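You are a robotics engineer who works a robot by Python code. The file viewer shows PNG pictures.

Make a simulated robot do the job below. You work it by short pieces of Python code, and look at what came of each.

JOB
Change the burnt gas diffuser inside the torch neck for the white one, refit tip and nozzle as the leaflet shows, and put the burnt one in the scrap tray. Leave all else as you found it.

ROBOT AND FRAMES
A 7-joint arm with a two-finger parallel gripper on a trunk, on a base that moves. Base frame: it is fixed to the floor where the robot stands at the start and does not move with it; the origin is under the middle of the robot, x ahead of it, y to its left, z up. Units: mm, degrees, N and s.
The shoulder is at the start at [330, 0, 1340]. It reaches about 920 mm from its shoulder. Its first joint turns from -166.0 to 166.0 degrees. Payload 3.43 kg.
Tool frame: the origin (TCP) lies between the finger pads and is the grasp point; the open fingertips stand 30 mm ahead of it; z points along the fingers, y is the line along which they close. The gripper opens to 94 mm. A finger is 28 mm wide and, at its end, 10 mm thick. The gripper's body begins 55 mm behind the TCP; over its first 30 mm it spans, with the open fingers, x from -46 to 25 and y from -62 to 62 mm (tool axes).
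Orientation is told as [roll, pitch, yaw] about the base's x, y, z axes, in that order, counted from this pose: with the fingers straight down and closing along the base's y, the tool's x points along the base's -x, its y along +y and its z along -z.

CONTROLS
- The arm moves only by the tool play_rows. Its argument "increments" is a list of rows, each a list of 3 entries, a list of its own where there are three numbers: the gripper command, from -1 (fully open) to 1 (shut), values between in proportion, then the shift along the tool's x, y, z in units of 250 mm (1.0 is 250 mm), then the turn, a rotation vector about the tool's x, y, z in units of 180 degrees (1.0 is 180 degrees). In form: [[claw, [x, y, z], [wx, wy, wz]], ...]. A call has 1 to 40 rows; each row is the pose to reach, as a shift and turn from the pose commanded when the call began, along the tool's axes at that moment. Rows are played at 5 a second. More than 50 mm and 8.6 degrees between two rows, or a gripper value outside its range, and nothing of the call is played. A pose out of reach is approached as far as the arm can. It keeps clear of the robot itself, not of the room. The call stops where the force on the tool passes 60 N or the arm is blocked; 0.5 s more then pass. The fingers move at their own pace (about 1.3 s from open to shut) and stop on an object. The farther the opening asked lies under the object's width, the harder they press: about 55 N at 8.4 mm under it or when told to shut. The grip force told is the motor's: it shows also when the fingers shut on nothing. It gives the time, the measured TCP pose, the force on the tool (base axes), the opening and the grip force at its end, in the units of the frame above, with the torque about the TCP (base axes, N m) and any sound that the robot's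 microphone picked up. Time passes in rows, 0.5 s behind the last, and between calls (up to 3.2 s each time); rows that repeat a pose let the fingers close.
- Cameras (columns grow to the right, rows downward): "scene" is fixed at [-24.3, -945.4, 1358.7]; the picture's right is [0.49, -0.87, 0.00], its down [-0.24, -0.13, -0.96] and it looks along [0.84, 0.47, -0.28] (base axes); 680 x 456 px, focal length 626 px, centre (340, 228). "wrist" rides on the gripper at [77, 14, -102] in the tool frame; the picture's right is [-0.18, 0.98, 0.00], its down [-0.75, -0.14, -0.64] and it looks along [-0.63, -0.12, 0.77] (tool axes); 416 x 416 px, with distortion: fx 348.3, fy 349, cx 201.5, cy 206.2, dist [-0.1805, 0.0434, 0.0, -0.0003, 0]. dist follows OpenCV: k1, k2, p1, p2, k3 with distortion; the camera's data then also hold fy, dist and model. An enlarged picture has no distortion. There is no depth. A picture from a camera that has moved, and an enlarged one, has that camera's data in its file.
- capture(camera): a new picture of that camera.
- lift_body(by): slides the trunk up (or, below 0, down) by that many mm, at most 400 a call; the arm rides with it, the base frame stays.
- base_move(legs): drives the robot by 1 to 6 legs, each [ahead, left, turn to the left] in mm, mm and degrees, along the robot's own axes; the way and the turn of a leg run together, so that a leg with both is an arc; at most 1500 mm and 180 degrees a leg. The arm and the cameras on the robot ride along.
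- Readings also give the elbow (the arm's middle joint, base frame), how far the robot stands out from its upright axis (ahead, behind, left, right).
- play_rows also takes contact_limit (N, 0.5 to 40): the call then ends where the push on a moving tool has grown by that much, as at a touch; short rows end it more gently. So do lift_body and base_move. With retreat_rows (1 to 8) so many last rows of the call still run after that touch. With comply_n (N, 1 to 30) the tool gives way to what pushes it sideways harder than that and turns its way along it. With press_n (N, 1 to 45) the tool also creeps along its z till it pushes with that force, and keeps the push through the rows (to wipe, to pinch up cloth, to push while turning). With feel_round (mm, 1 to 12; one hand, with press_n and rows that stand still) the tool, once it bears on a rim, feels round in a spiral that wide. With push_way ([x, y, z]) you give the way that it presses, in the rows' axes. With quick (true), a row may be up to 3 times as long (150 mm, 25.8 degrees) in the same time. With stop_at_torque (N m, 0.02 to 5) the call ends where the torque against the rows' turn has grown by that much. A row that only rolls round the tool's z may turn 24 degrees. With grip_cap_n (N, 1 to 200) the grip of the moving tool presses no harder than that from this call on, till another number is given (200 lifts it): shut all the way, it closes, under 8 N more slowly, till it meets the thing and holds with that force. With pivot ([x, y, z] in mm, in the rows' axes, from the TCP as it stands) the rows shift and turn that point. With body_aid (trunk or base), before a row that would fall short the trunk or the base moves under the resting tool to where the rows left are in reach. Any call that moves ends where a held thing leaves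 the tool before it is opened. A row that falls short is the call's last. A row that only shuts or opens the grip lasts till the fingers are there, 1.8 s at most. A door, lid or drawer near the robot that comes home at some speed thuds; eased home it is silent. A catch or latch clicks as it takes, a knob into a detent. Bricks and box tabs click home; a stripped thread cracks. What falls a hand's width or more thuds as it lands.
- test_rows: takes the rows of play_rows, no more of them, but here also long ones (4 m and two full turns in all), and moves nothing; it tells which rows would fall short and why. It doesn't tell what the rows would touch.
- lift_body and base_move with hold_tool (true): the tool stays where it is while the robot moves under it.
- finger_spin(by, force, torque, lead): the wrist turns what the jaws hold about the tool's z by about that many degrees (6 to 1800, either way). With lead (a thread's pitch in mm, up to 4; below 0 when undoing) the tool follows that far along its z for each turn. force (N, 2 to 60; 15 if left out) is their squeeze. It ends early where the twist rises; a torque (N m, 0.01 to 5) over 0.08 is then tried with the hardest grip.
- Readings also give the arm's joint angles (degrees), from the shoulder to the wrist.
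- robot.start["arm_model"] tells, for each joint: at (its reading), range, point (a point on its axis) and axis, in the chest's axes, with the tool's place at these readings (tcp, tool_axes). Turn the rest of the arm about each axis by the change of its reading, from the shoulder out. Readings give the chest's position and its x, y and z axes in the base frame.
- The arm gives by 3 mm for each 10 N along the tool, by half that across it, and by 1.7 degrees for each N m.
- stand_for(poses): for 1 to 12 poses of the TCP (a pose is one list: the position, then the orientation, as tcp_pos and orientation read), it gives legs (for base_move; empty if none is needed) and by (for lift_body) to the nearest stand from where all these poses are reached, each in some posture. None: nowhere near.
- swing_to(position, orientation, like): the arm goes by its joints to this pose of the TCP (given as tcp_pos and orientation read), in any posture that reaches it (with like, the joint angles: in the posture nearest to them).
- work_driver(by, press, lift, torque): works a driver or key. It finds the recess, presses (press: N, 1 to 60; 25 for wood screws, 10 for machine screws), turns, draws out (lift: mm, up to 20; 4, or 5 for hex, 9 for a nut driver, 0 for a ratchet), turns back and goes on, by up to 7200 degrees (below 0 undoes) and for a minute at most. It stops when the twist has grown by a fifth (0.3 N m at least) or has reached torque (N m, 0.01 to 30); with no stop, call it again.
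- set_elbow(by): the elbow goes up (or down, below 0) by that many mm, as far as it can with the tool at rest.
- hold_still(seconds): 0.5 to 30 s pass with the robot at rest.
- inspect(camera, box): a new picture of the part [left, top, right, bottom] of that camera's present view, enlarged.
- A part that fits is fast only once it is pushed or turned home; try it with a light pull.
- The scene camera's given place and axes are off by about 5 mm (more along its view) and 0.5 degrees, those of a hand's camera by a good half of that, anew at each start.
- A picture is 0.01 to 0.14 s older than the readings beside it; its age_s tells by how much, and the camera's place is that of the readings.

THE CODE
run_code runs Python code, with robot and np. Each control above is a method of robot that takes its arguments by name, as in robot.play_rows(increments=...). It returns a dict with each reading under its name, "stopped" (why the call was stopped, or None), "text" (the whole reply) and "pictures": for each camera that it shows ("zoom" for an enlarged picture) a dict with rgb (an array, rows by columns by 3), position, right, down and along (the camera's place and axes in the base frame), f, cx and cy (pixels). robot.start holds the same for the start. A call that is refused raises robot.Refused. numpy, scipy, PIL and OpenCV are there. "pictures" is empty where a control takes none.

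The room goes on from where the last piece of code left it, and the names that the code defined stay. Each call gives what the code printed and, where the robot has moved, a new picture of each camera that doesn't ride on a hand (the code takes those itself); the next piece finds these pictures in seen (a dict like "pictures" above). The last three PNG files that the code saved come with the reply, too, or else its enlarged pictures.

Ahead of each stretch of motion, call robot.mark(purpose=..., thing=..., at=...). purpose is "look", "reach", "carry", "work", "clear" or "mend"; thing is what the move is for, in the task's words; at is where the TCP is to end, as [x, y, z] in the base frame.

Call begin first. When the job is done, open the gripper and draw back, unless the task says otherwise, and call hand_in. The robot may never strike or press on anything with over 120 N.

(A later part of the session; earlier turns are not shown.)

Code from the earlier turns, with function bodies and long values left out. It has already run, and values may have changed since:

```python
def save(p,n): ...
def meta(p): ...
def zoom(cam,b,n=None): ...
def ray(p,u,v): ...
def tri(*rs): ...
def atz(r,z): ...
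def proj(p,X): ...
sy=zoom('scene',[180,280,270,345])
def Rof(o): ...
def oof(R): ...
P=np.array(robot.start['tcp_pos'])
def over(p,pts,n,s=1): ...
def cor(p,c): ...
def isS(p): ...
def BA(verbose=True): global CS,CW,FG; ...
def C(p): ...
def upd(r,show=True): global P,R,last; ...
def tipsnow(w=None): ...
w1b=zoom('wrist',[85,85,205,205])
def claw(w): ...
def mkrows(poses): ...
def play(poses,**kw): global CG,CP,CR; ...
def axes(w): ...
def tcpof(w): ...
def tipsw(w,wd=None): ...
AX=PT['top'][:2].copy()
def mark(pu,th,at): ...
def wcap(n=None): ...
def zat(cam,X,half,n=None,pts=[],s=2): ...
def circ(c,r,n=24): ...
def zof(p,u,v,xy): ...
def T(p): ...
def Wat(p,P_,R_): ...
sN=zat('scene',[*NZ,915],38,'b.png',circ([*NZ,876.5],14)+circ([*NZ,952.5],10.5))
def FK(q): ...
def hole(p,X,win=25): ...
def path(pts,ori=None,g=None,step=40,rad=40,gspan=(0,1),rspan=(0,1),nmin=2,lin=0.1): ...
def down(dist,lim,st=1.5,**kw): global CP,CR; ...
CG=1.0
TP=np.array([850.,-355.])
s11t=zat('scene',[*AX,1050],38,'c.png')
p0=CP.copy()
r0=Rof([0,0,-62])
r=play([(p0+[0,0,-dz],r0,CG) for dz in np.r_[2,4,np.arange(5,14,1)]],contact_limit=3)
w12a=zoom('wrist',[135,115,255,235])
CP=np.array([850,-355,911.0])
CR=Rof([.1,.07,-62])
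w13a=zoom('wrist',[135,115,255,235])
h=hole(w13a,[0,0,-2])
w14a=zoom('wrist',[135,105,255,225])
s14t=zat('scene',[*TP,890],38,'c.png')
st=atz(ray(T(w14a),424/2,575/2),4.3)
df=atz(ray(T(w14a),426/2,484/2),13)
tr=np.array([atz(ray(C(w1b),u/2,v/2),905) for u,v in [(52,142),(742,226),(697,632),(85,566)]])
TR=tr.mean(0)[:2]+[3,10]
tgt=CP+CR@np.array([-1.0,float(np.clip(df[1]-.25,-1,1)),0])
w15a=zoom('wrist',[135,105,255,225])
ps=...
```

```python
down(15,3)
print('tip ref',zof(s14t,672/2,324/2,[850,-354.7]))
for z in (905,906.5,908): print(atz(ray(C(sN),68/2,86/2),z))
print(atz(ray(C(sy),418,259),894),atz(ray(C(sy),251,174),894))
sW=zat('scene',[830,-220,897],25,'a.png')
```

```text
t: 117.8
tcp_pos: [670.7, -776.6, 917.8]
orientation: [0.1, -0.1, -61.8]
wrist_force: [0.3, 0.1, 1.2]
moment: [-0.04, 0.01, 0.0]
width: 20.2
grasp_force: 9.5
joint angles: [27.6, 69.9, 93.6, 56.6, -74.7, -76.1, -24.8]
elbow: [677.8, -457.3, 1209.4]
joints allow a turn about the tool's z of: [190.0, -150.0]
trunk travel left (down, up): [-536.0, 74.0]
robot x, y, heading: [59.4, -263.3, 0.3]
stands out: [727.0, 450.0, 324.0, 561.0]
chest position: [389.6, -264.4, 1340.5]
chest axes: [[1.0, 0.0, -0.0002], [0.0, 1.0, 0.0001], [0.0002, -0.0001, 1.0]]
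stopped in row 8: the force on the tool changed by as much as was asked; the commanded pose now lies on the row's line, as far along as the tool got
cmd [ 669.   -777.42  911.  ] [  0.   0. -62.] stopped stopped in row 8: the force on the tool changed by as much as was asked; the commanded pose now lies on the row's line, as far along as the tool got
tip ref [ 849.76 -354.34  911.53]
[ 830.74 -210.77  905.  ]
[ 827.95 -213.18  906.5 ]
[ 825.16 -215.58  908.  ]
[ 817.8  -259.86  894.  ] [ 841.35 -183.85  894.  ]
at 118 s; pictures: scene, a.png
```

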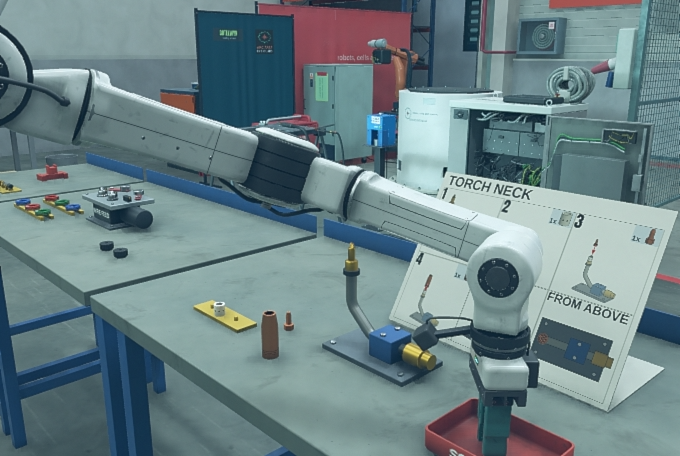

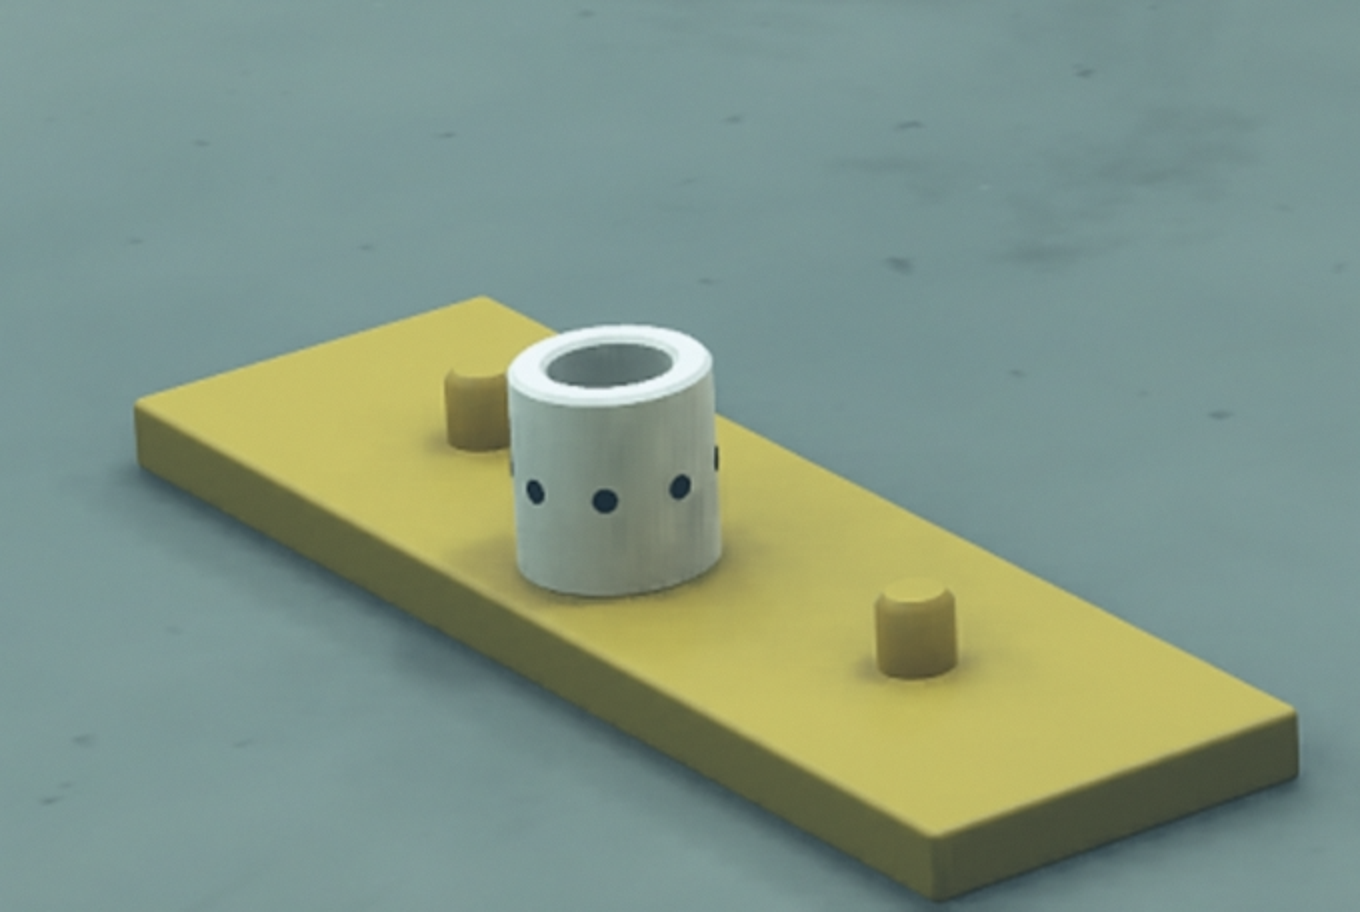

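```python
WD=np.array([829.5,-212.])
mark('clear','burnt diffuser',[*TR,1000])
play([(CP.copy(),CR,claw(38))])
w17a=zoom('wrist',[135,105,255,225])
CP=CP+[1.0,0.5,0];CR=Rof([.06,-.15,-61.92])
ps=path([[CP[0],CP[1],1060],[*WD,1060],[*WD,948]],[0,0,-62],step=45,rad=[95,56])
print(robot.test_rows(increments=mkrows(ps))['text']);print(np.array([p[0] for p in ps]))
mark('reach','white diffuser',[*WD,948])
play(ps)
w18=wcap(); w18a=zoom('wrist',[135,75,255,195]);over(w18a,[],'a.png',2); s18=zat('scene',[*WD,905],38,'b.png');t_=zoom('scene',[410,356,590,456],'c.png')
```

```text
t: 118.5
tcp_pos: [670.9, -776.6, 917.3]
orientation: [0.0, -0.1, -61.8]
wrist_force: [-0.5, 0.3, 0.8]
mean force: [-0.18, 0.11, 0.45]
moment: [-0.04, 0.0, -0.02]
width: 38.0
grasp_force: 0.1
joint angles: [27.7, 69.9, 93.6, 56.5, -74.7, -76.1, -24.8]
elbow: [677.8, -457.3, 1209.4]
joints allow a turn about the tool's z of: [190.0, -150.0]
trunk travel left (down, up): [-536.0, 74.0]
robot x, y, heading: [59.4, -263.3, 0.3]
stands out: [727.0, 450.0, 324.0, 561.0]
chest position: [389.7, -264.4, 1340.5]
chest axes: [[1.0, 0.0, -0.0002], [0.0, 1.0, 0.0001], [0.0002, -0.0001, 1.0]]
cmd [ 669.   -777.42  917.5 ] [  0.   0. -62.] stopped None
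every row is in reach
[[ 670.   -776.92  923.57]
 [ 670.   -776.92  935.43]
 [ 670.   -776.92  952.58]
 [ 670.1  -776.58  974.55]
 [ 671.14 -772.9  1000.54]
 [ 674.54 -760.86 1027.81]
 [ 681.43 -736.45 1049.21]
 [ 690.91 -702.87 1058.92]
 [ 701.46 -665.52 1060.  ]
 [ 712.54 -626.28 1060.  ]
 [ 724.01 -585.64 1060.  ]
 [ 735.74 -544.08 1060.  ]
 [ 747.61 -502.05 1060.  ]
 [ 759.47 -460.02 1060.  ]
 [ 771.21 -418.46 1060.  ]
 [ 782.68 -377.83 1060.  ]
 [ 793.76 -338.58 1060.  ]
 [ 804.32 -301.2  1060.  ]
 [ 814.22 -266.13 1060.  ]
 [ 823.05 -234.85 1053.14]
 [ 828.31 -216.22 1030.87]
 [ 829.49 -212.04 1005.06]
 [ 829.5  -212.    983.08]
 [ 829.5  -212.    965.93]
 [ 829.5  -212.    954.07]
 [ 829.5  -212.    948.  ]]
t: 124.2
tcp_pos: [829.7, -210.1, 948.9]
orientation: [0.0, -0.1, -61.8]
wrist_force: [-0.3, 0.3, -0.3]
moment: [0.03, 0.04, 0.01]
width: 38.0
grasp_force: 0.0
joint angles: [-58.0, 75.8, 105.2, 95.3, -74.0, -76.5, 20.8]
elbow: [610.3, 21.4, 1240.6]
joints allow a turn about the tool's z of: [150.0, -220.0]
trunk travel left (down, up): [-536.0, 74.0]
robot x, y, heading: [59.4, -263.3, 0.3]
stands out: [865.0, 450.0, 357.0, 323.0]
chest position: [389.6, -264.2, 1340.3]
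chest axes: [[1.0, 0.0, -0.0002], [0.0, 1.0, -0.0001], [0.0002, 0.0001, 1.0]]
cmd [ 829.5 -212.   948. ] [  0.   0. -62.] stopped None
tcp by cam [ 829.25 -212.71  949.37] [ -0.01  -0.1  -62.05]
at 124 s; pictures: scene, a.png, b.png, c.png
```

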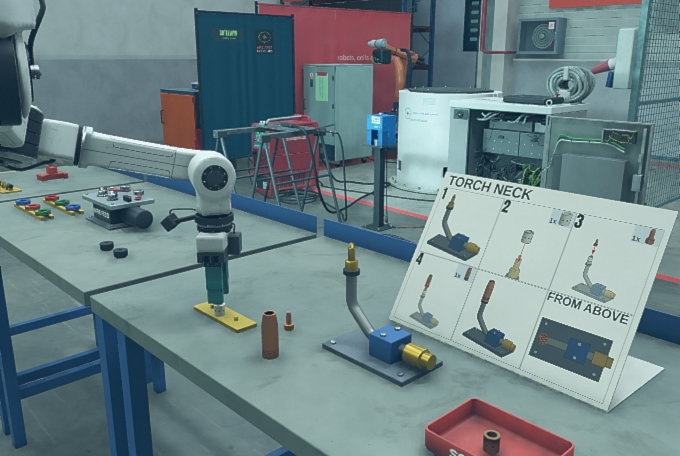

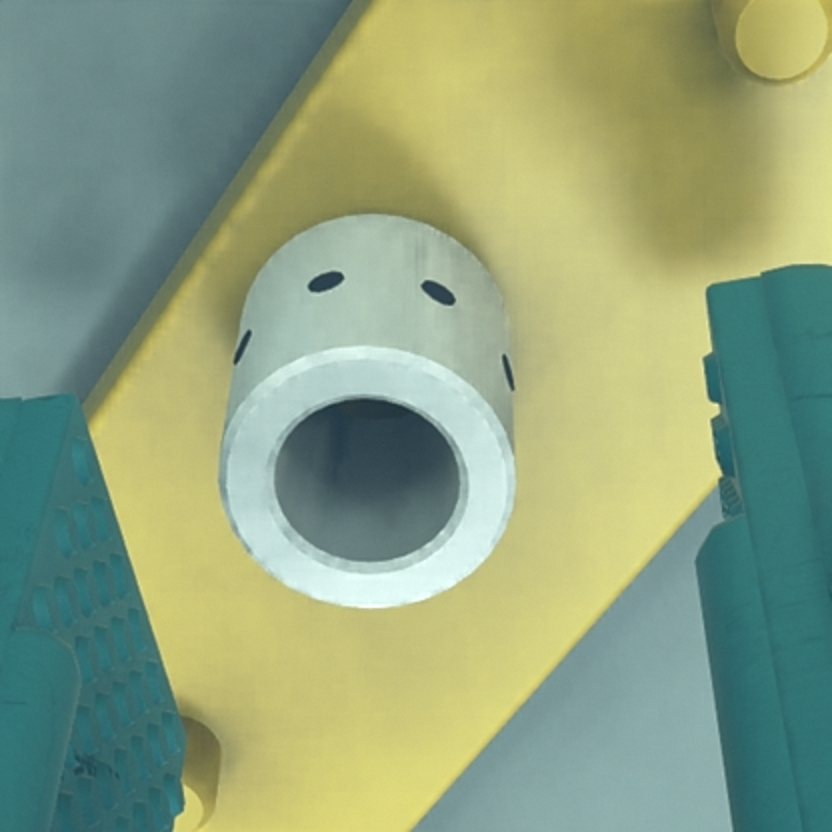

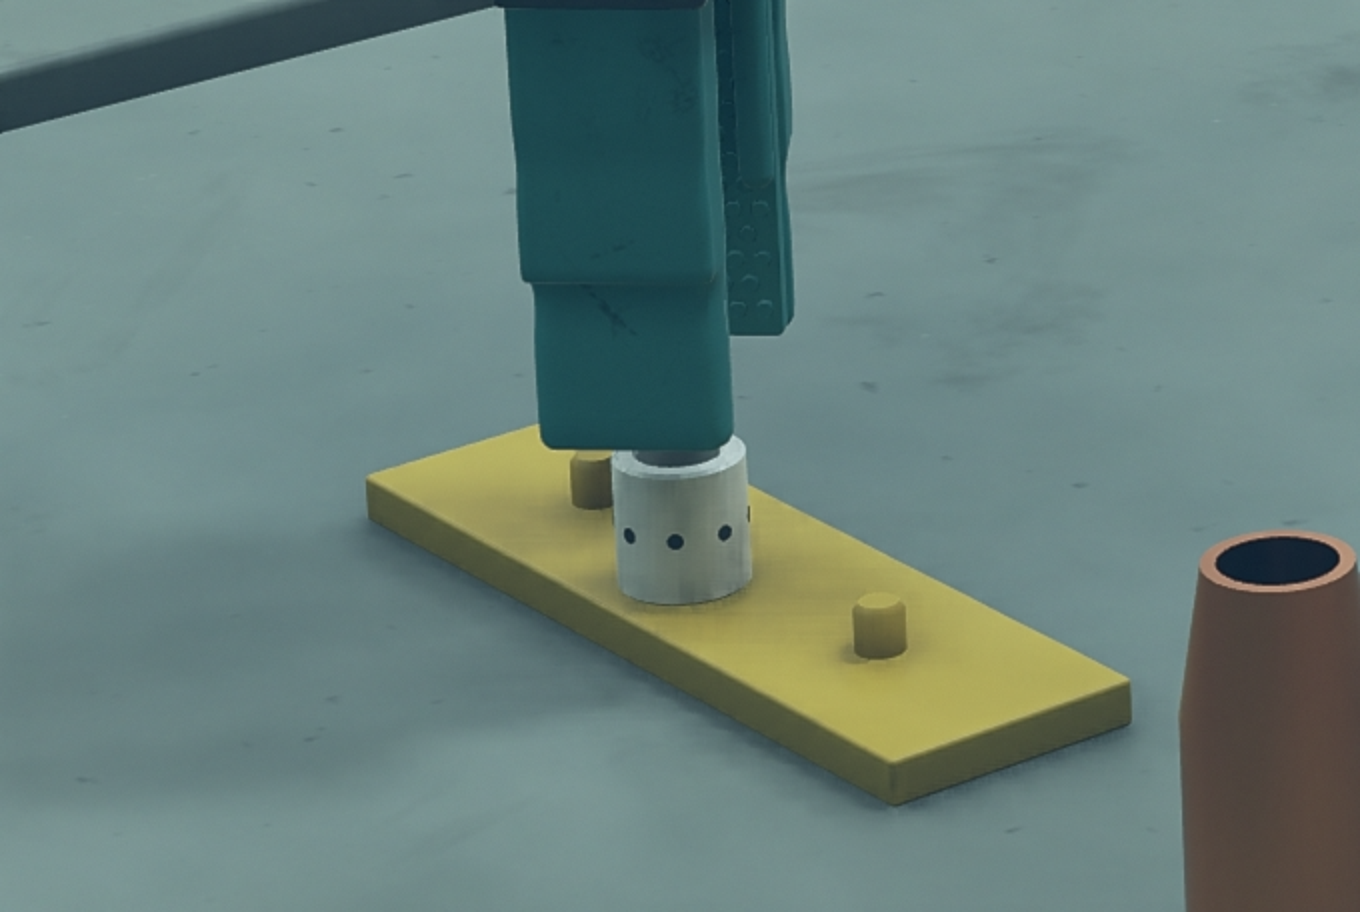

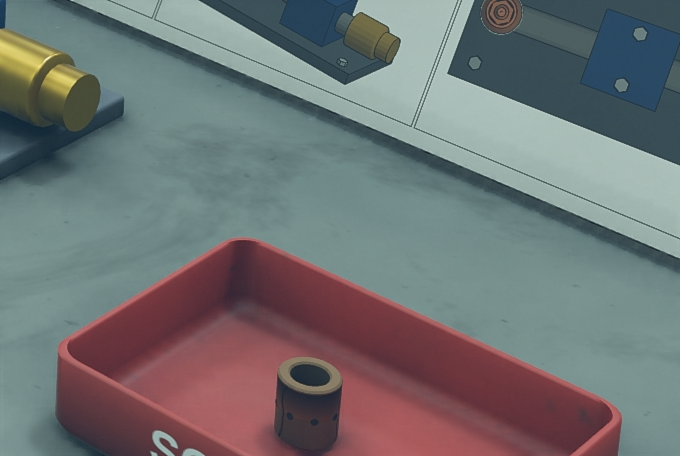

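```python
Pe=np.array([829.5,-211.5,947.3]);Re=Rof([0,-.1,-61.95])
for x,y in [(-14,20),(14,-29),(-14,29),(-14,-20)]: print((x,y),2*proj(C(s18),Pe+Re@[x,y,30]))
X,e=tri(ray(Wat(w18a,Pe,Re),367/2,484/2),ray(C(sW),609.5/2,362/2));print(X,e,Re.T@(X-Pe))
for z in (40,41,42,43): print(atz(ray(T(w18a),367/2,484/2),z),np.linalg.norm(atz(ray(T(w18a),219/2,480/2),z+.6)-atz(ray(T(w18a),516/2,480/2),z+.6)))
print('ref',atz(ray(T(w15a),423/2,459/2),13),np.linalg.norm(atz(ray(T(w14a),251/2,480/2),13.6)-atz(ray(T(w14a),602/2,480/2),13.6)))
```

```text
(-14, 20) [786.78 335.15]
(14, -29) [543.62 453.76]
(-14, 29) [797.39 314.25]
(-14, -20) [737.66 431.81]
[ 826.03 -214.63  907.66] [0.15, 0.15] [-1.06 -4.54 39.64]
[-1.1  -4.64 40.  ] 20.640876971617608
[-1.65 -4.79 41.  ] 20.78498691669781
[-2.2  -4.94 42.  ] 20.92909686177802
[-2.75 -5.1  43.  ] 21.073206806858238
ref [ 1.19  0.28 13.  ] 20.874406349813
at 124 s; pictures: none, as the robot has not moved
```

```python
tgt=CP+CR@np.array([-1.6,-4.9,23])
mark('reach','white diffuser',tgt)
ps=path([CP+CR@np.array([-1.6,-4.9,10]),tgt],g=claw(31),step=9,rad=6)
play(ps+[(tgt,CR,1.0)],grip_cap_n=16)
w19=wcap(); w19a=zoom('wrist',[135,105,255,225]);over(w19a,[],'a.png',2); s19=zat('scene',[*WD,905],38,'b.png')
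```

```text
t: 126.6
tcp_pos: [824.9, -216.1, 925.9]
orientation: [0.0, -0.1, -62.0]
wrist_force: [0.7, -0.4, 1.4]
moment: [-0.02, -0.04, -0.02]
width: 19.8
grasp_force: 13.9
joint angles: [-57.7, 73.6, 106.7, 94.4, -71.8, -75.3, 20.5]
elbow: [609.0, 15.4, 1227.0]
joints allow a turn about the tool's z of: [150.0, -220.0]
trunk travel left (down, up): [-536.0, 74.0]
robot x, y, heading: [59.4, -263.3, 0.3]
stands out: [861.0, 450.0, 353.0, 323.0]
chest position: [389.6, -264.2, 1340.3]
chest axes: [[1.0, 0.0, -0.0002], [0.0, 1.0, -0.0001], [0.0002, 0.0001, 1.0]]
cmd [ 825.92 -215.71  925.  ] [  0.   0. -62.] stopped None
tcp by cam [ 823.3  -216.66  925.63] [ -0.13  -0.12 -62.12]
at 127 s; pictures: scene, a.png, b.png
```

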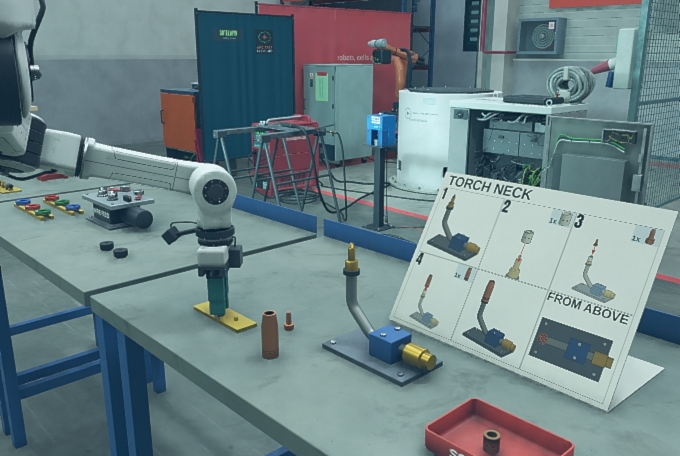

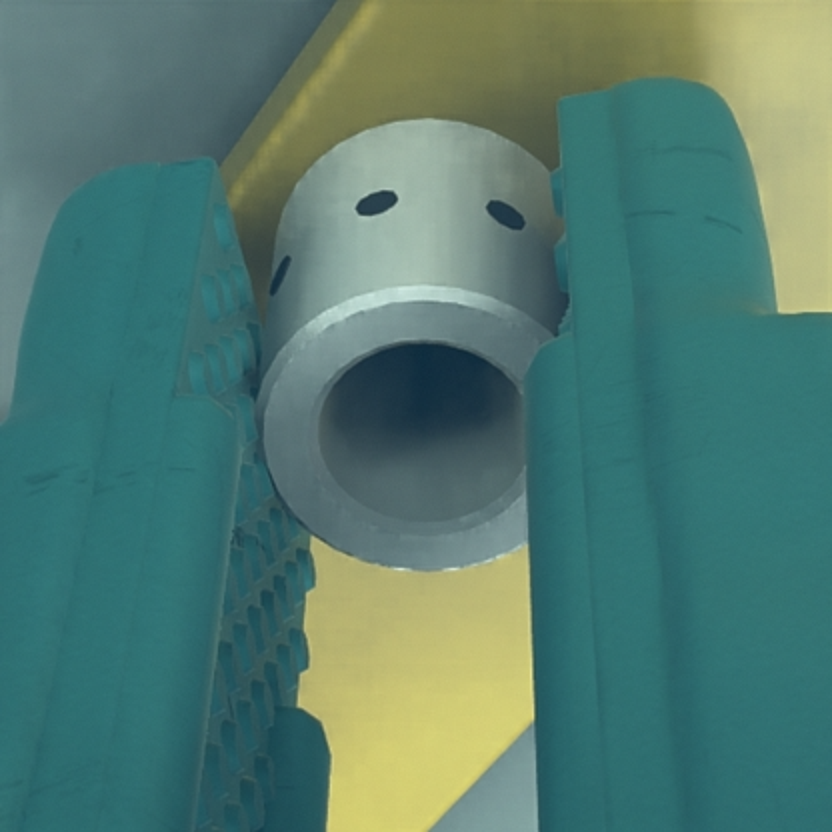

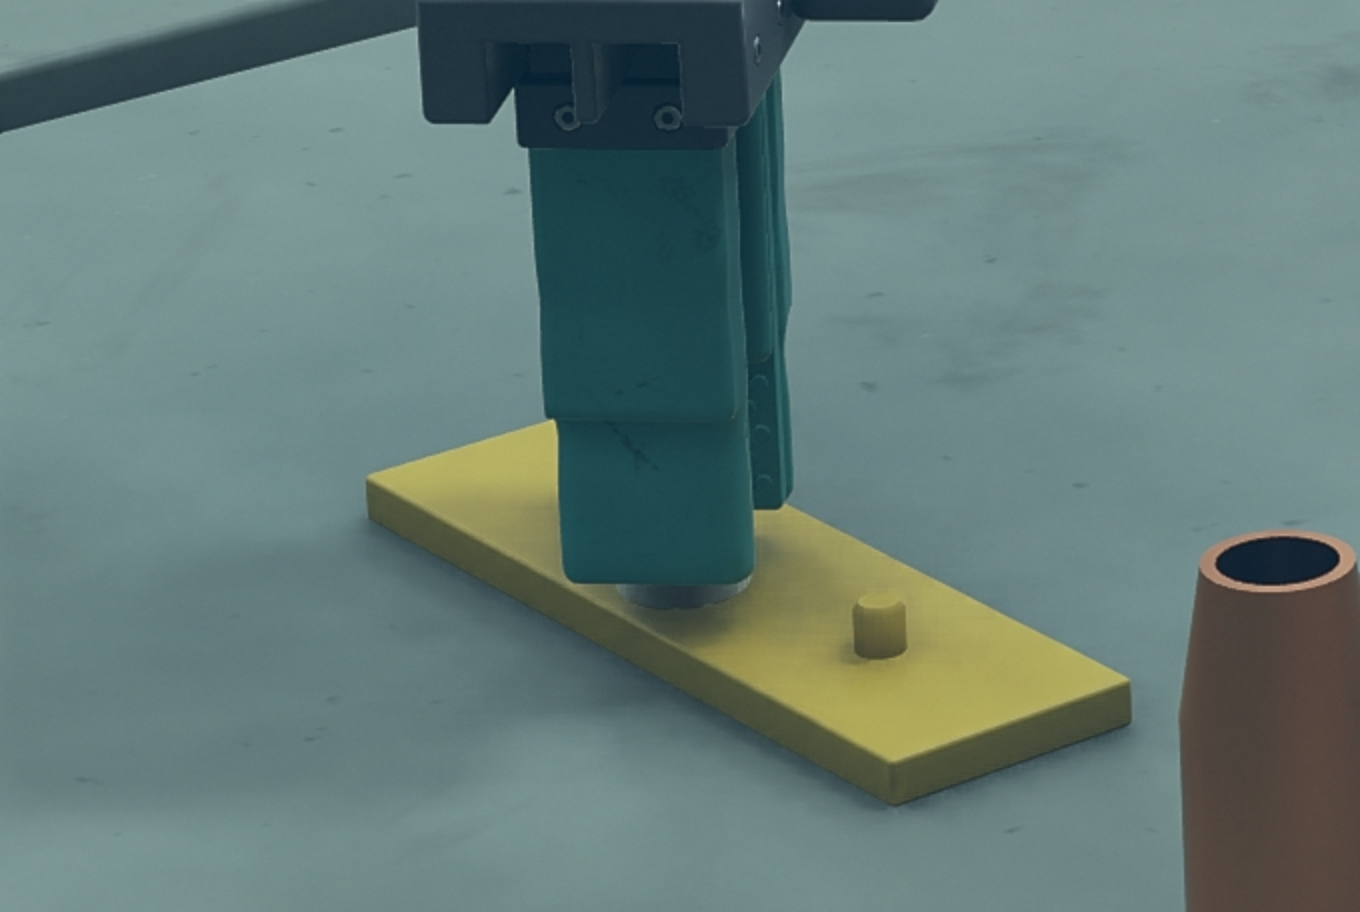

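```python
A2=AX+[0.3,0.0]
ps=path([[CP[0],CP[1],1080],[*A2,1160],[*A2,1103]],step=36,rad=[110,40],lin=0.03)
print(np.array([p[0] for p in ps]))
mark('carry','white diffuser',[*AX,1069])
play(ps)
w20=wcap(); w20a=zoom('wrist',[135,70,255,190]);over(w20a,[],'a.png',2); s20=zat('scene',[*AX,1050],38,'b.png')
```

```text
[[ 825.92 -215.71  929.12]
 [ 825.92 -215.71  939.61]
 [ 825.92 -215.71  955.7 ]
 [ 825.95 -215.95  976.65]
 [ 826.21 -218.19 1001.59]
 [ 827.01 -225.29 1029.07]
 [ 828.61 -239.35 1056.6 ]
 [ 831.1  -261.25 1080.9 ]
 [ 834.31 -289.53 1099.41]
 [ 837.92 -321.31 1111.98]
 [ 841.6  -353.71 1121.8 ]
 [ 845.16 -385.03 1131.28]
 [ 848.51 -414.58 1140.23]
 [ 851.59 -441.64 1148.43]
 [ 854.36 -466.07 1149.4 ]
 [ 855.76 -478.36 1133.58]
 [ 855.93 -479.84 1117.61]
 [ 855.93 -479.84 1107.12]
 [ 855.93 -479.84 1103.  ]]
t: 130.9
tcp_pos: [856.3, -480.8, 1105.4]
orientation: [0.0, -0.1, -62.0]
wrist_force: [-0.6, 0.1, 0.9]
moment: [-0.02, -0.03, -0.01]
width: 19.8
grasp_force: 13.7
joint angles: [-20.8, 86.2, 90.6, 86.9, -86.3, -89.1, -4.2]
elbow: [747.8, -169.4, 1316.9]
joints allow a turn about the tool's z of: [170.0, -170.0]
trunk travel left (down, up): [-536.0, 74.0]
robot x, y, heading: [59.4, -263.3, 0.3]
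stands out: [902.0, 450.0, 324.0, 323.0]
chest position: [390.5, -263.3, 1340.2]
chest axes: [[1.0, -0.0001, -0.0001], [0.0001, 1.0, 0.0], [0.0001, 0.0, 1.0]]
cmd [ 855.93 -479.84 1103.  ] [  0.   0. -62.] stopped None
tcp by cam [ 856.31 -480.25 1102.35] [ -0.19  -0.05 -61.99]
at 131 s; pictures: scene, a.png, b.png
```

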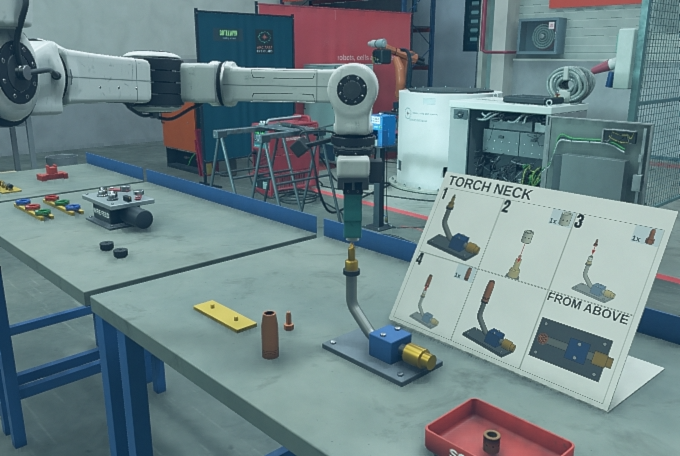

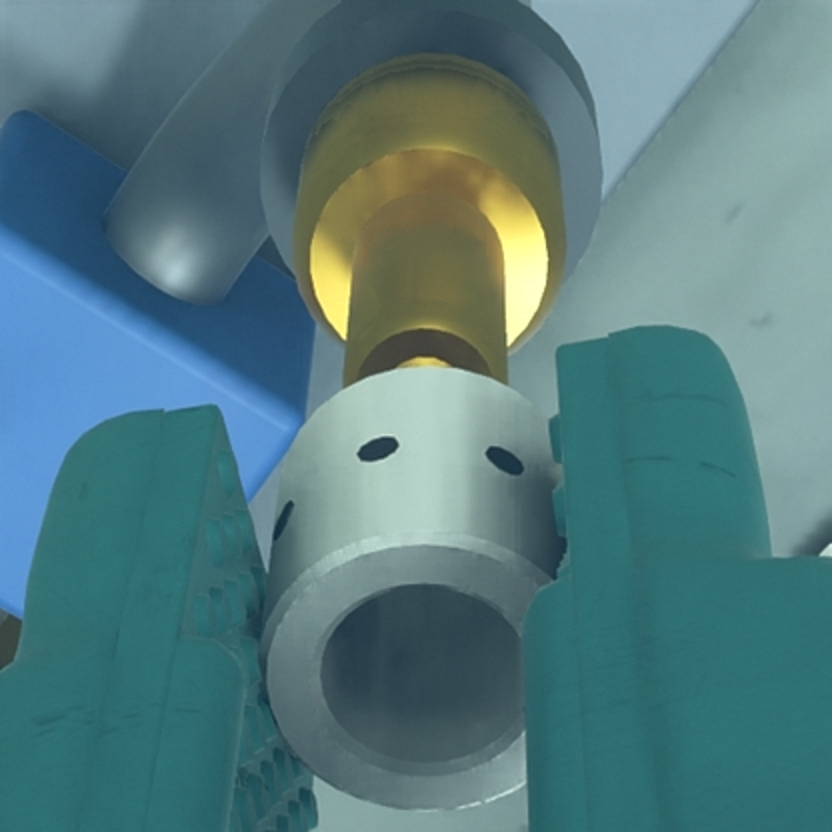

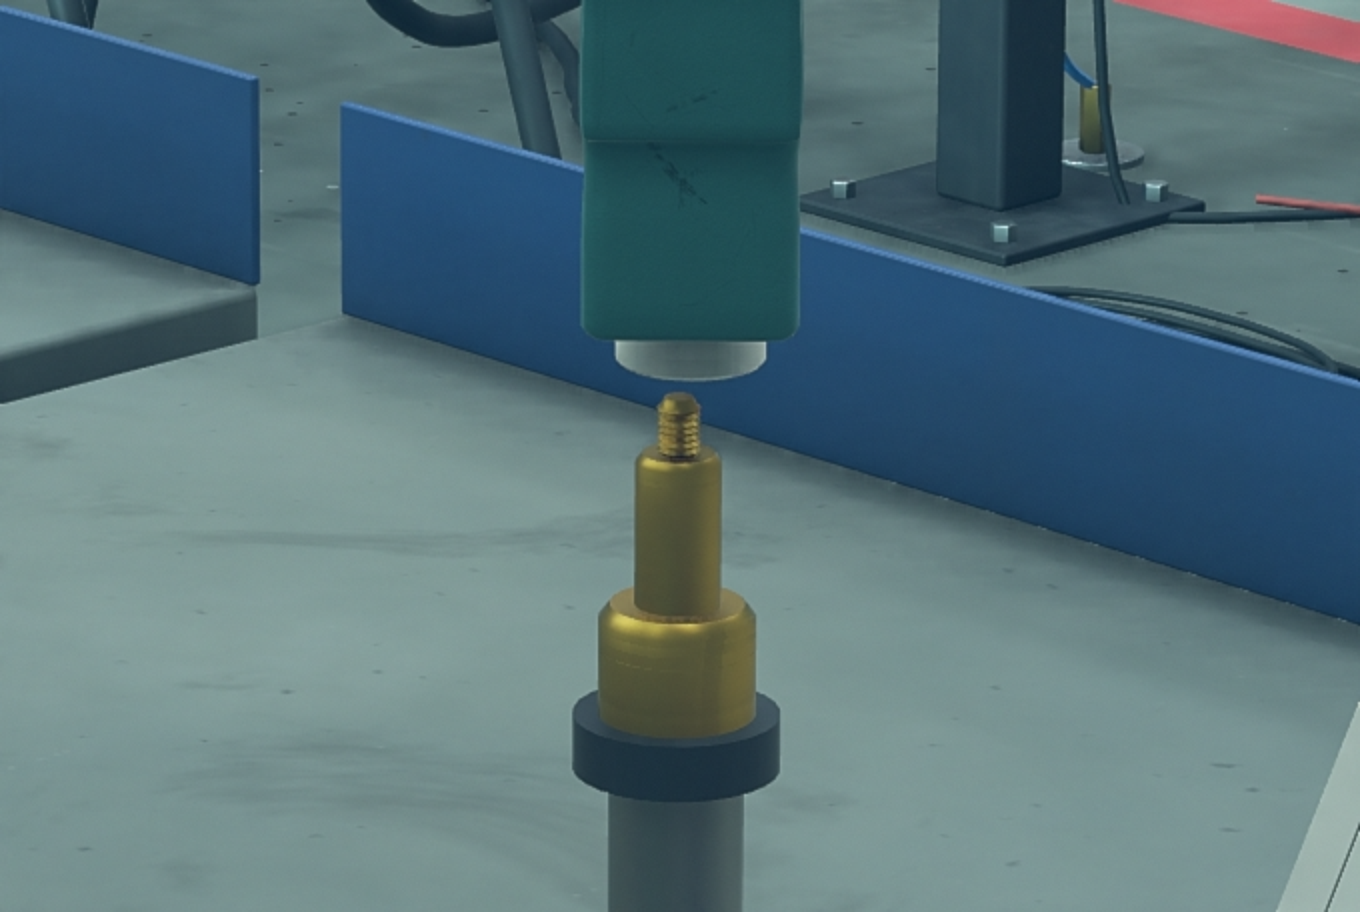

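```python
print('diff bottom',zof(s20,690.5/2,359/2,AX))
a=atz(ray(T(w20a),427/2,678/2),17.5);b=atz(ray(T(w20a),426/2,388/2),51.5);c=atz(ray(T(w20a),429/2,260/2),73.5);print(a,b,c)
dy=float(np.clip(b[1]-a[1],-1.5,1.5))
tgt=CP+CR@np.array([1.35,dy,9])
play(path([tgt],step=5))
w21=wcap(); w21a=zoom('wrist',[135,70,255,190]);over(w21a,[],'a.png',2); s21=zat('scene',[*AX,1050],38,'b.png')
```

```text
diff bottom [ 856.26 -481.05 1063.94]
[-0.2   0.15 17.5 ] [ 2.28 -0.02 51.5 ] [ 2.34 -0.14 73.5 ]
t: 131.7
tcp_pos: [854.6, -478.4, 1094.6]
orientation: [-0.1, -0.1, -62.0]
wrist_force: [-0.3, -0.7, 0.3]
moment: [-0.02, 0.0, -0.01]
width: 19.8
grasp_force: 13.0
joint angles: [-21.0, 85.3, 91.1, 87.3, -85.5, -88.5, -4.4]
elbow: [748.5, -164.5, 1308.0]
joints allow a turn about the tool's z of: [170.0, -170.0]
trunk travel left (down, up): [-536.0, 74.0]
robot x, y, heading: [59.4, -263.3, 0.3]
stands out: [901.0, 450.0, 324.0, 323.0]
chest position: [390.6, -263.3, 1340.1]
chest axes: [[1.0, 0.0, -0.0002], [0.0, 1.0, 0.0], [0.0002, 0.0, 1.0]]
cmd [ 855.15 -478.73 1094.  ] [  0.   0. -62.] stopped None
tcp by cam [ 853.73 -479.88 1094.37] [ -0.17  -0.07 -62.02]
at 132 s; pictures: scene, a.png, b.png
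```

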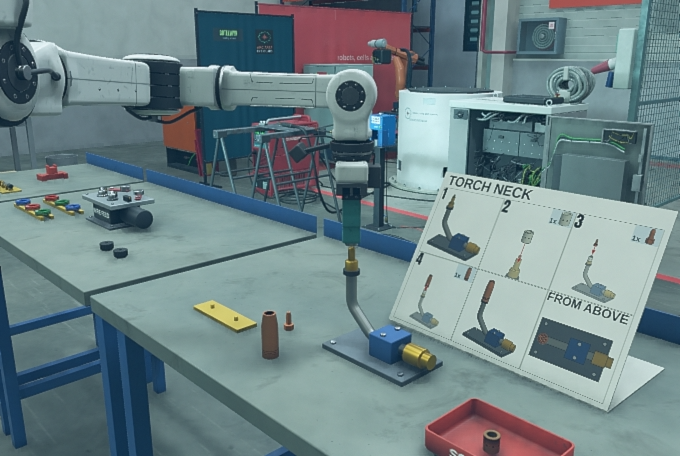

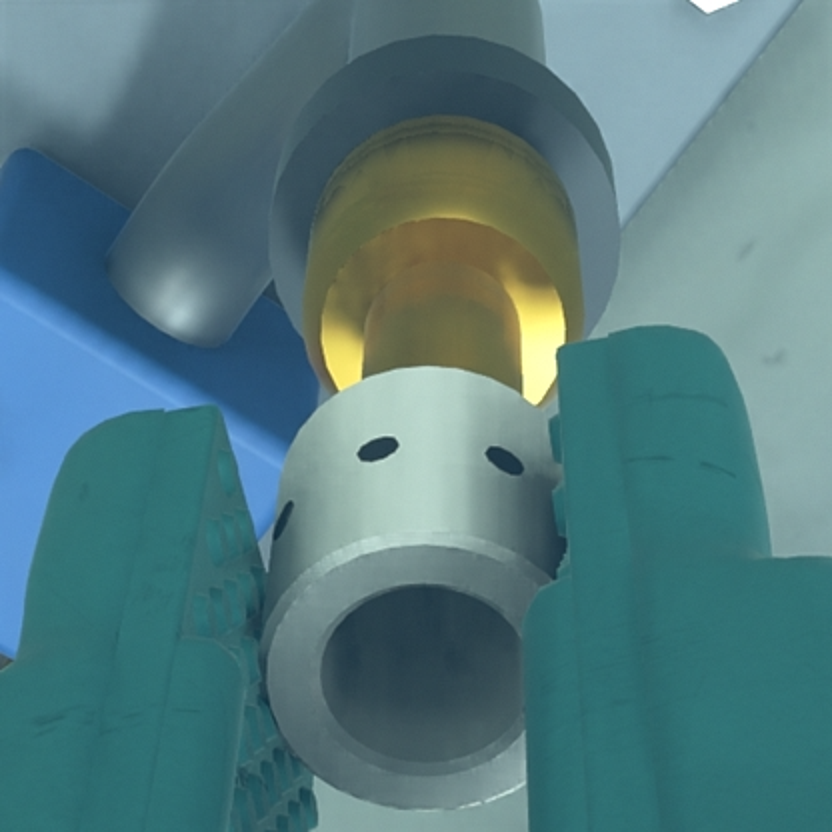

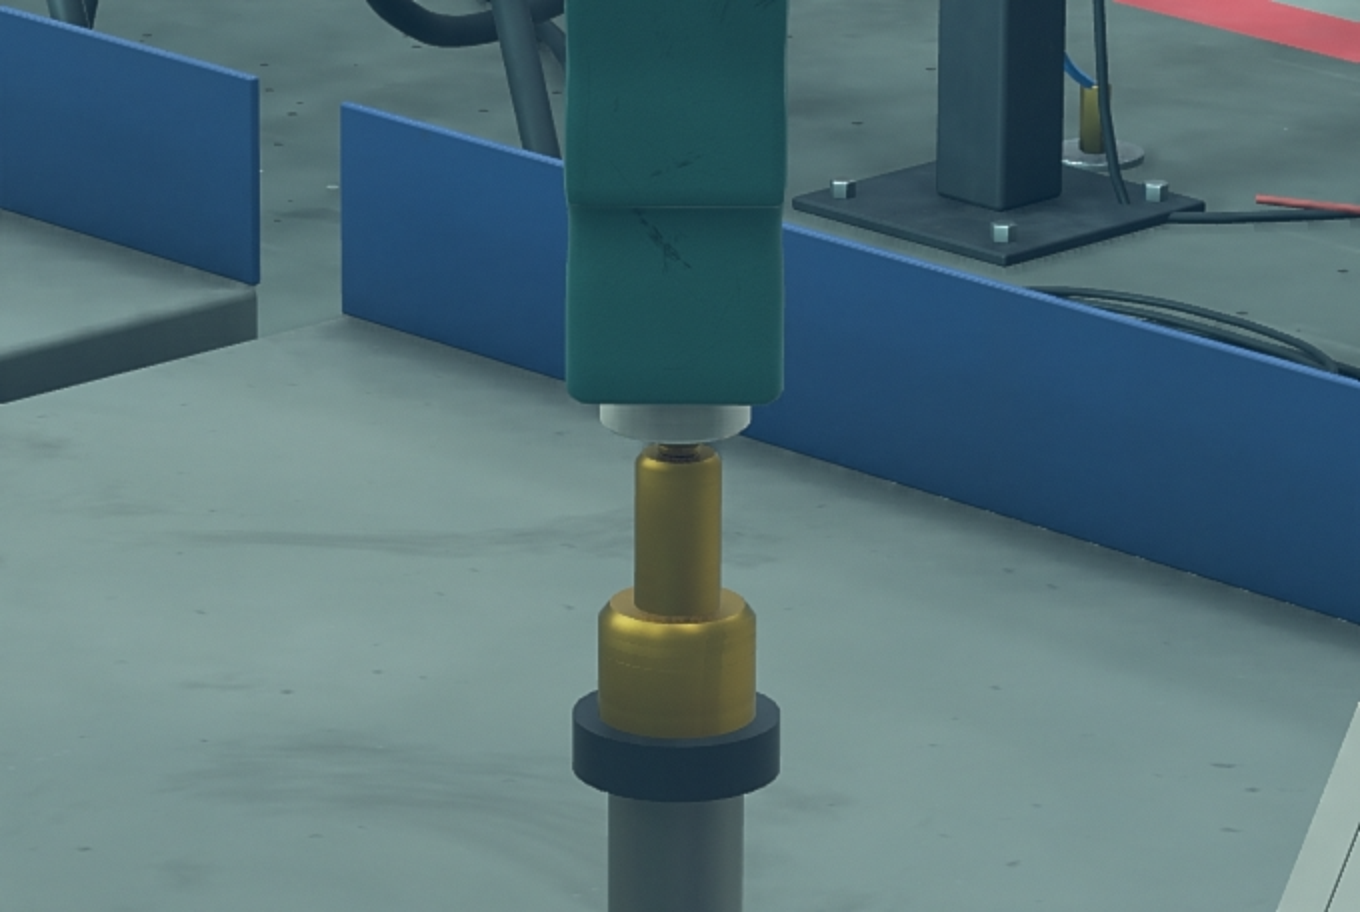

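```python
c=atz(ray(T(w21a),443.5/2,333/2),64.5);print(c)
p0=CP+CR@np.array([-0.45,float(np.clip(c[1]-.15,-1,1)),0]);r0=CR.copy();A3=p0[:2].copy();print(A3)
r=play([(p0+[0,0,-dz],r0,CG) for dz in [1,2.5,4,5.5,8,12,16,20,23,24.5,25.5,26.5,27.5,28.5,29.5]],contact_limit=4)
if r['stopped']: CP=np.array([p0[0],p0[1],P[2]-.8]);CR=r0
w22=wcap(); w22a=zoom('wrist',[135,105,255,225]);over(w22a,[],'a.png',2); s22=zat('scene',[*AX,1050],38,'b.png')
```

```text
[ 0.21  0.73 64.5 ]
[ 855.87 -478.85]
t: 135.0
tcp_pos: [856.0, -479.1, 1069.1]
orientation: [-0.1, -0.1, -62.0]
wrist_force: [-0.4, 0.1, 0.9]
moment: [-0.01, 0.02, 0.0]
width: 19.8
grasp_force: 13.5
joint angles: [-20.9, 83.0, 92.4, 86.4, -83.2, -87.1, -3.8]
elbow: [746.2, -167.7, 1292.9]
joints allow a turn about the tool's z of: [170.0, -170.0]
trunk travel left (down, up): [-536.0, 74.0]
robot x, y, heading: [59.4, -263.3, 0.3]
stands out: [902.0, 450.0, 324.0, 323.0]
chest position: [390.5, -263.3, 1340.1]
chest axes: [[1.0, 0.0, -0.0002], [0.0, 1.0, 0.0], [0.0002, 0.0, 1.0]]
stopped in row 14: the force on the tool changed by as much as was asked; the commanded pose now lies on the row's line, as far along as the tool got
cmd [ 855.87 -478.85 1064.5 ] [  0.   0. -62.] stopped stopped in row 14: the force on the tool changed by as much as was asked; the commanded pose now lies on the row's line, as far along as the tool got
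tcp by cam [ 855.29 -479.74 1068.7 ] [  0.01  -0.2  -62.04]
at 135 s; pictures: scene, a.png, b.png
```

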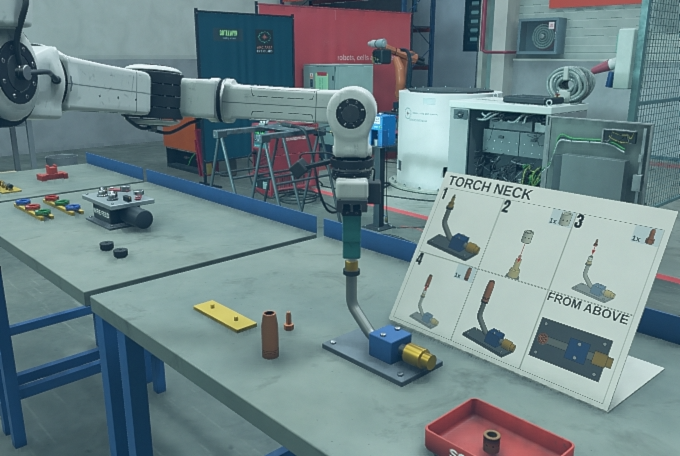

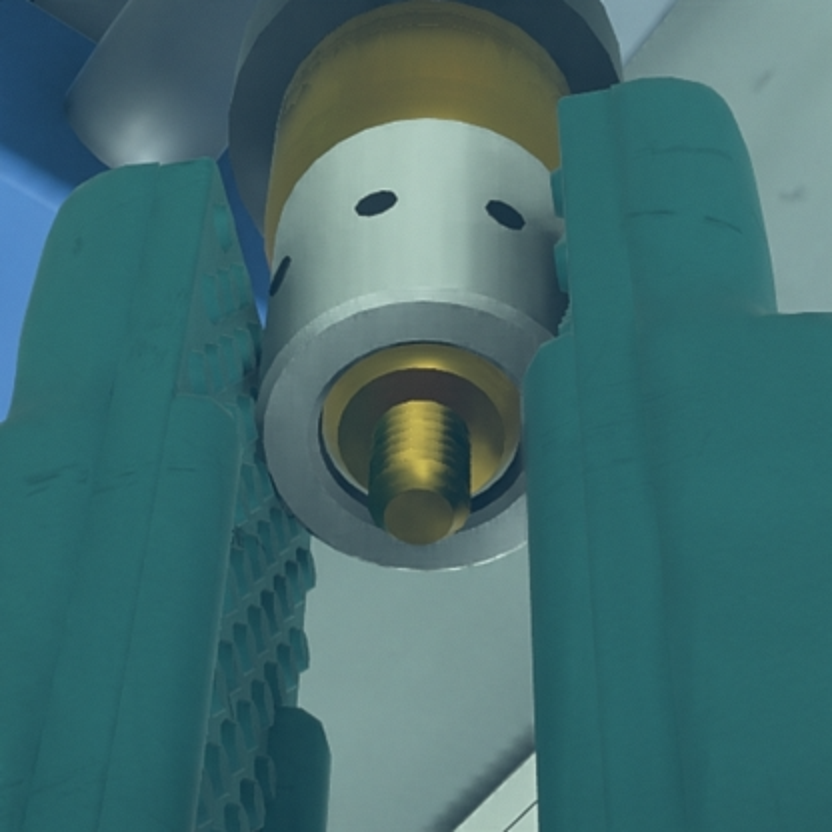

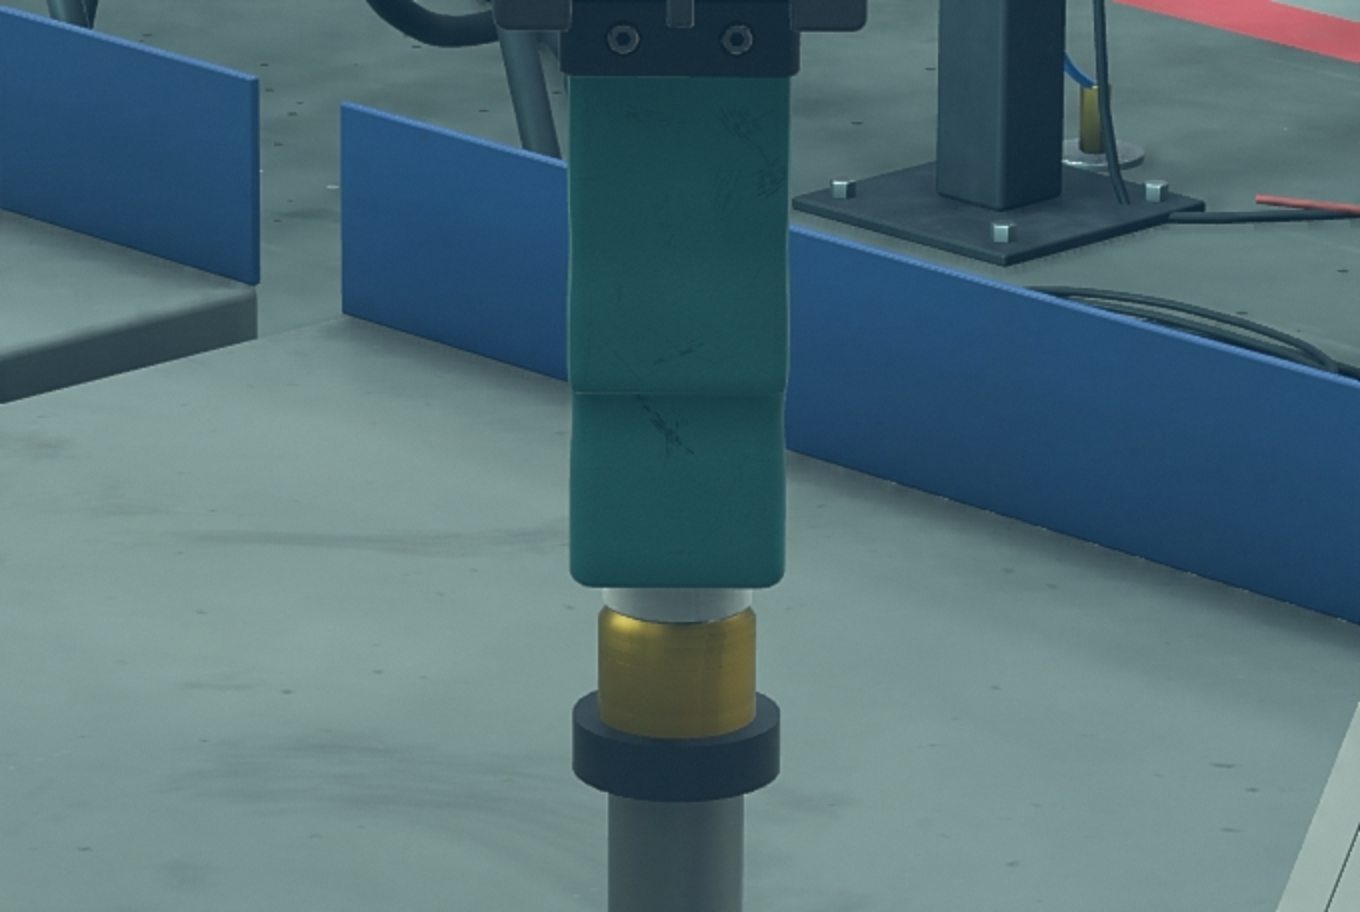

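```python
CP[2]=1068.0
mark('clear','white diffuser',[*AX,1125])
play([(CP.copy(),CR,claw(34))])
T2=np.array([849.8,-353.6])
ps=path([[CP[0],CP[1],1140],[*T2,1105],[*T2,921]],step=38,rad=[35,70],lin=.03)
print(np.array([p[0] for p in ps]))
mark('reach','tip',[*T2,911])
play(ps)
w23=wcap(); w23a=zoom('wrist',[135,105,255,225]);over(w23a,[],'a.png',2); s23=zat('scene',[*TP,890],38,'b.png'); s23t=zat('scene',[*AX,1050],38,'c.png')
h=hole(w23a,[0,0,8]);print(h,[atz(ray(T(w23a),*h),z) for z in (7,8,9)])
```

```text
t: 135.8
tcp_pos: [855.7, -479.7, 1068.5]
orientation: [-0.1, -0.1, -62.0]
wrist_force: [-0.2, -0.1, -0.1]
mean force: [0.2, 0.03, 0.44]
moment: [-0.02, 0.03, 0.0]
width: 34.0
grasp_force: 0.1
joint angles: [-20.9, 83.0, 92.4, 86.5, -83.2, -87.1, -4.0]
elbow: [747.6, -167.4, 1296.0]
joints allow a turn about the tool's z of: [170.0, -170.0]
trunk travel left (down, up): [-536.0, 74.0]
robot x, y, heading: [59.4, -263.3, 0.3]
stands out: [902.0, 450.0, 324.0, 323.0]
chest position: [390.6, -263.3, 1340.1]
chest axes: [[1.0, 0.0, -0.0002], [0.0, 1.0, 0.0], [0.0002, 0.0, 1.0]]
cmd [ 855.87 -478.85 1068.  ] [  0.   0. -62.] stopped None
[[ 855.87 -478.85 1073.71]
 [ 855.87 -478.85 1088.35]
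 [ 855.86 -478.61 1110.42]
 [ 855.15 -463.92 1131.86]
 [ 853.61 -432.21 1126.97]
 [ 851.98 -398.61 1115.91]
 [ 850.6  -370.14 1092.98]
 [ 849.91 -355.86 1059.26]
 [ 849.8  -353.6  1023.94]
 [ 849.8  -353.6   991.45]
 [ 849.8  -353.6   963.42]
 [ 849.8  -353.6   941.35]
 [ 849.8  -353.6   926.71]
 [ 849.8  -353.6   921.  ]]
t: 139.0
tcp_pos: [849.3, -354.4, 920.2]
orientation: [-0.1, -0.1, -62.0]
wrist_force: [0.0, -0.6, 0.1]
moment: [0.02, 0.01, -0.02]
width: 34.0
grasp_force: 0.1
joint angles: [-38.0, 70.9, 103.0, 87.6, -71.0, -76.8, 8.0]
elbow: [686.5, -77.8, 1211.8]
joints allow a turn about the tool's z of: [160.0, -210.0]
trunk travel left (down, up): [-536.0, 74.0]
robot x, y, heading: [59.4, -263.3, 0.3]
stands out: [893.0, 450.0, 324.0, 323.0]
chest position: [390.6, -263.3, 1340.6]
chest axes: [[1.0, 0.0, -0.0002], [0.0, 1.0, 0.0], [0.0002, 0.0, 1.0]]
cmd [ 849.8 -353.6  921. ] [  0.   0. -62.] stopped None
tcp by cam [ 847.89 -353.94  919.63] [ -0.16  -0.11 -62.01]
(np.float64(218.97297297297297), np.float64(272.7027027027027)) [array([-0.83,  0.87,  7.  ]), array([-1.55,  0.72,  8.  ]), array([-2.26,  0.58,  9.  ])]
at 139 s; pictures: scene, a.png, b.png, c.png
```

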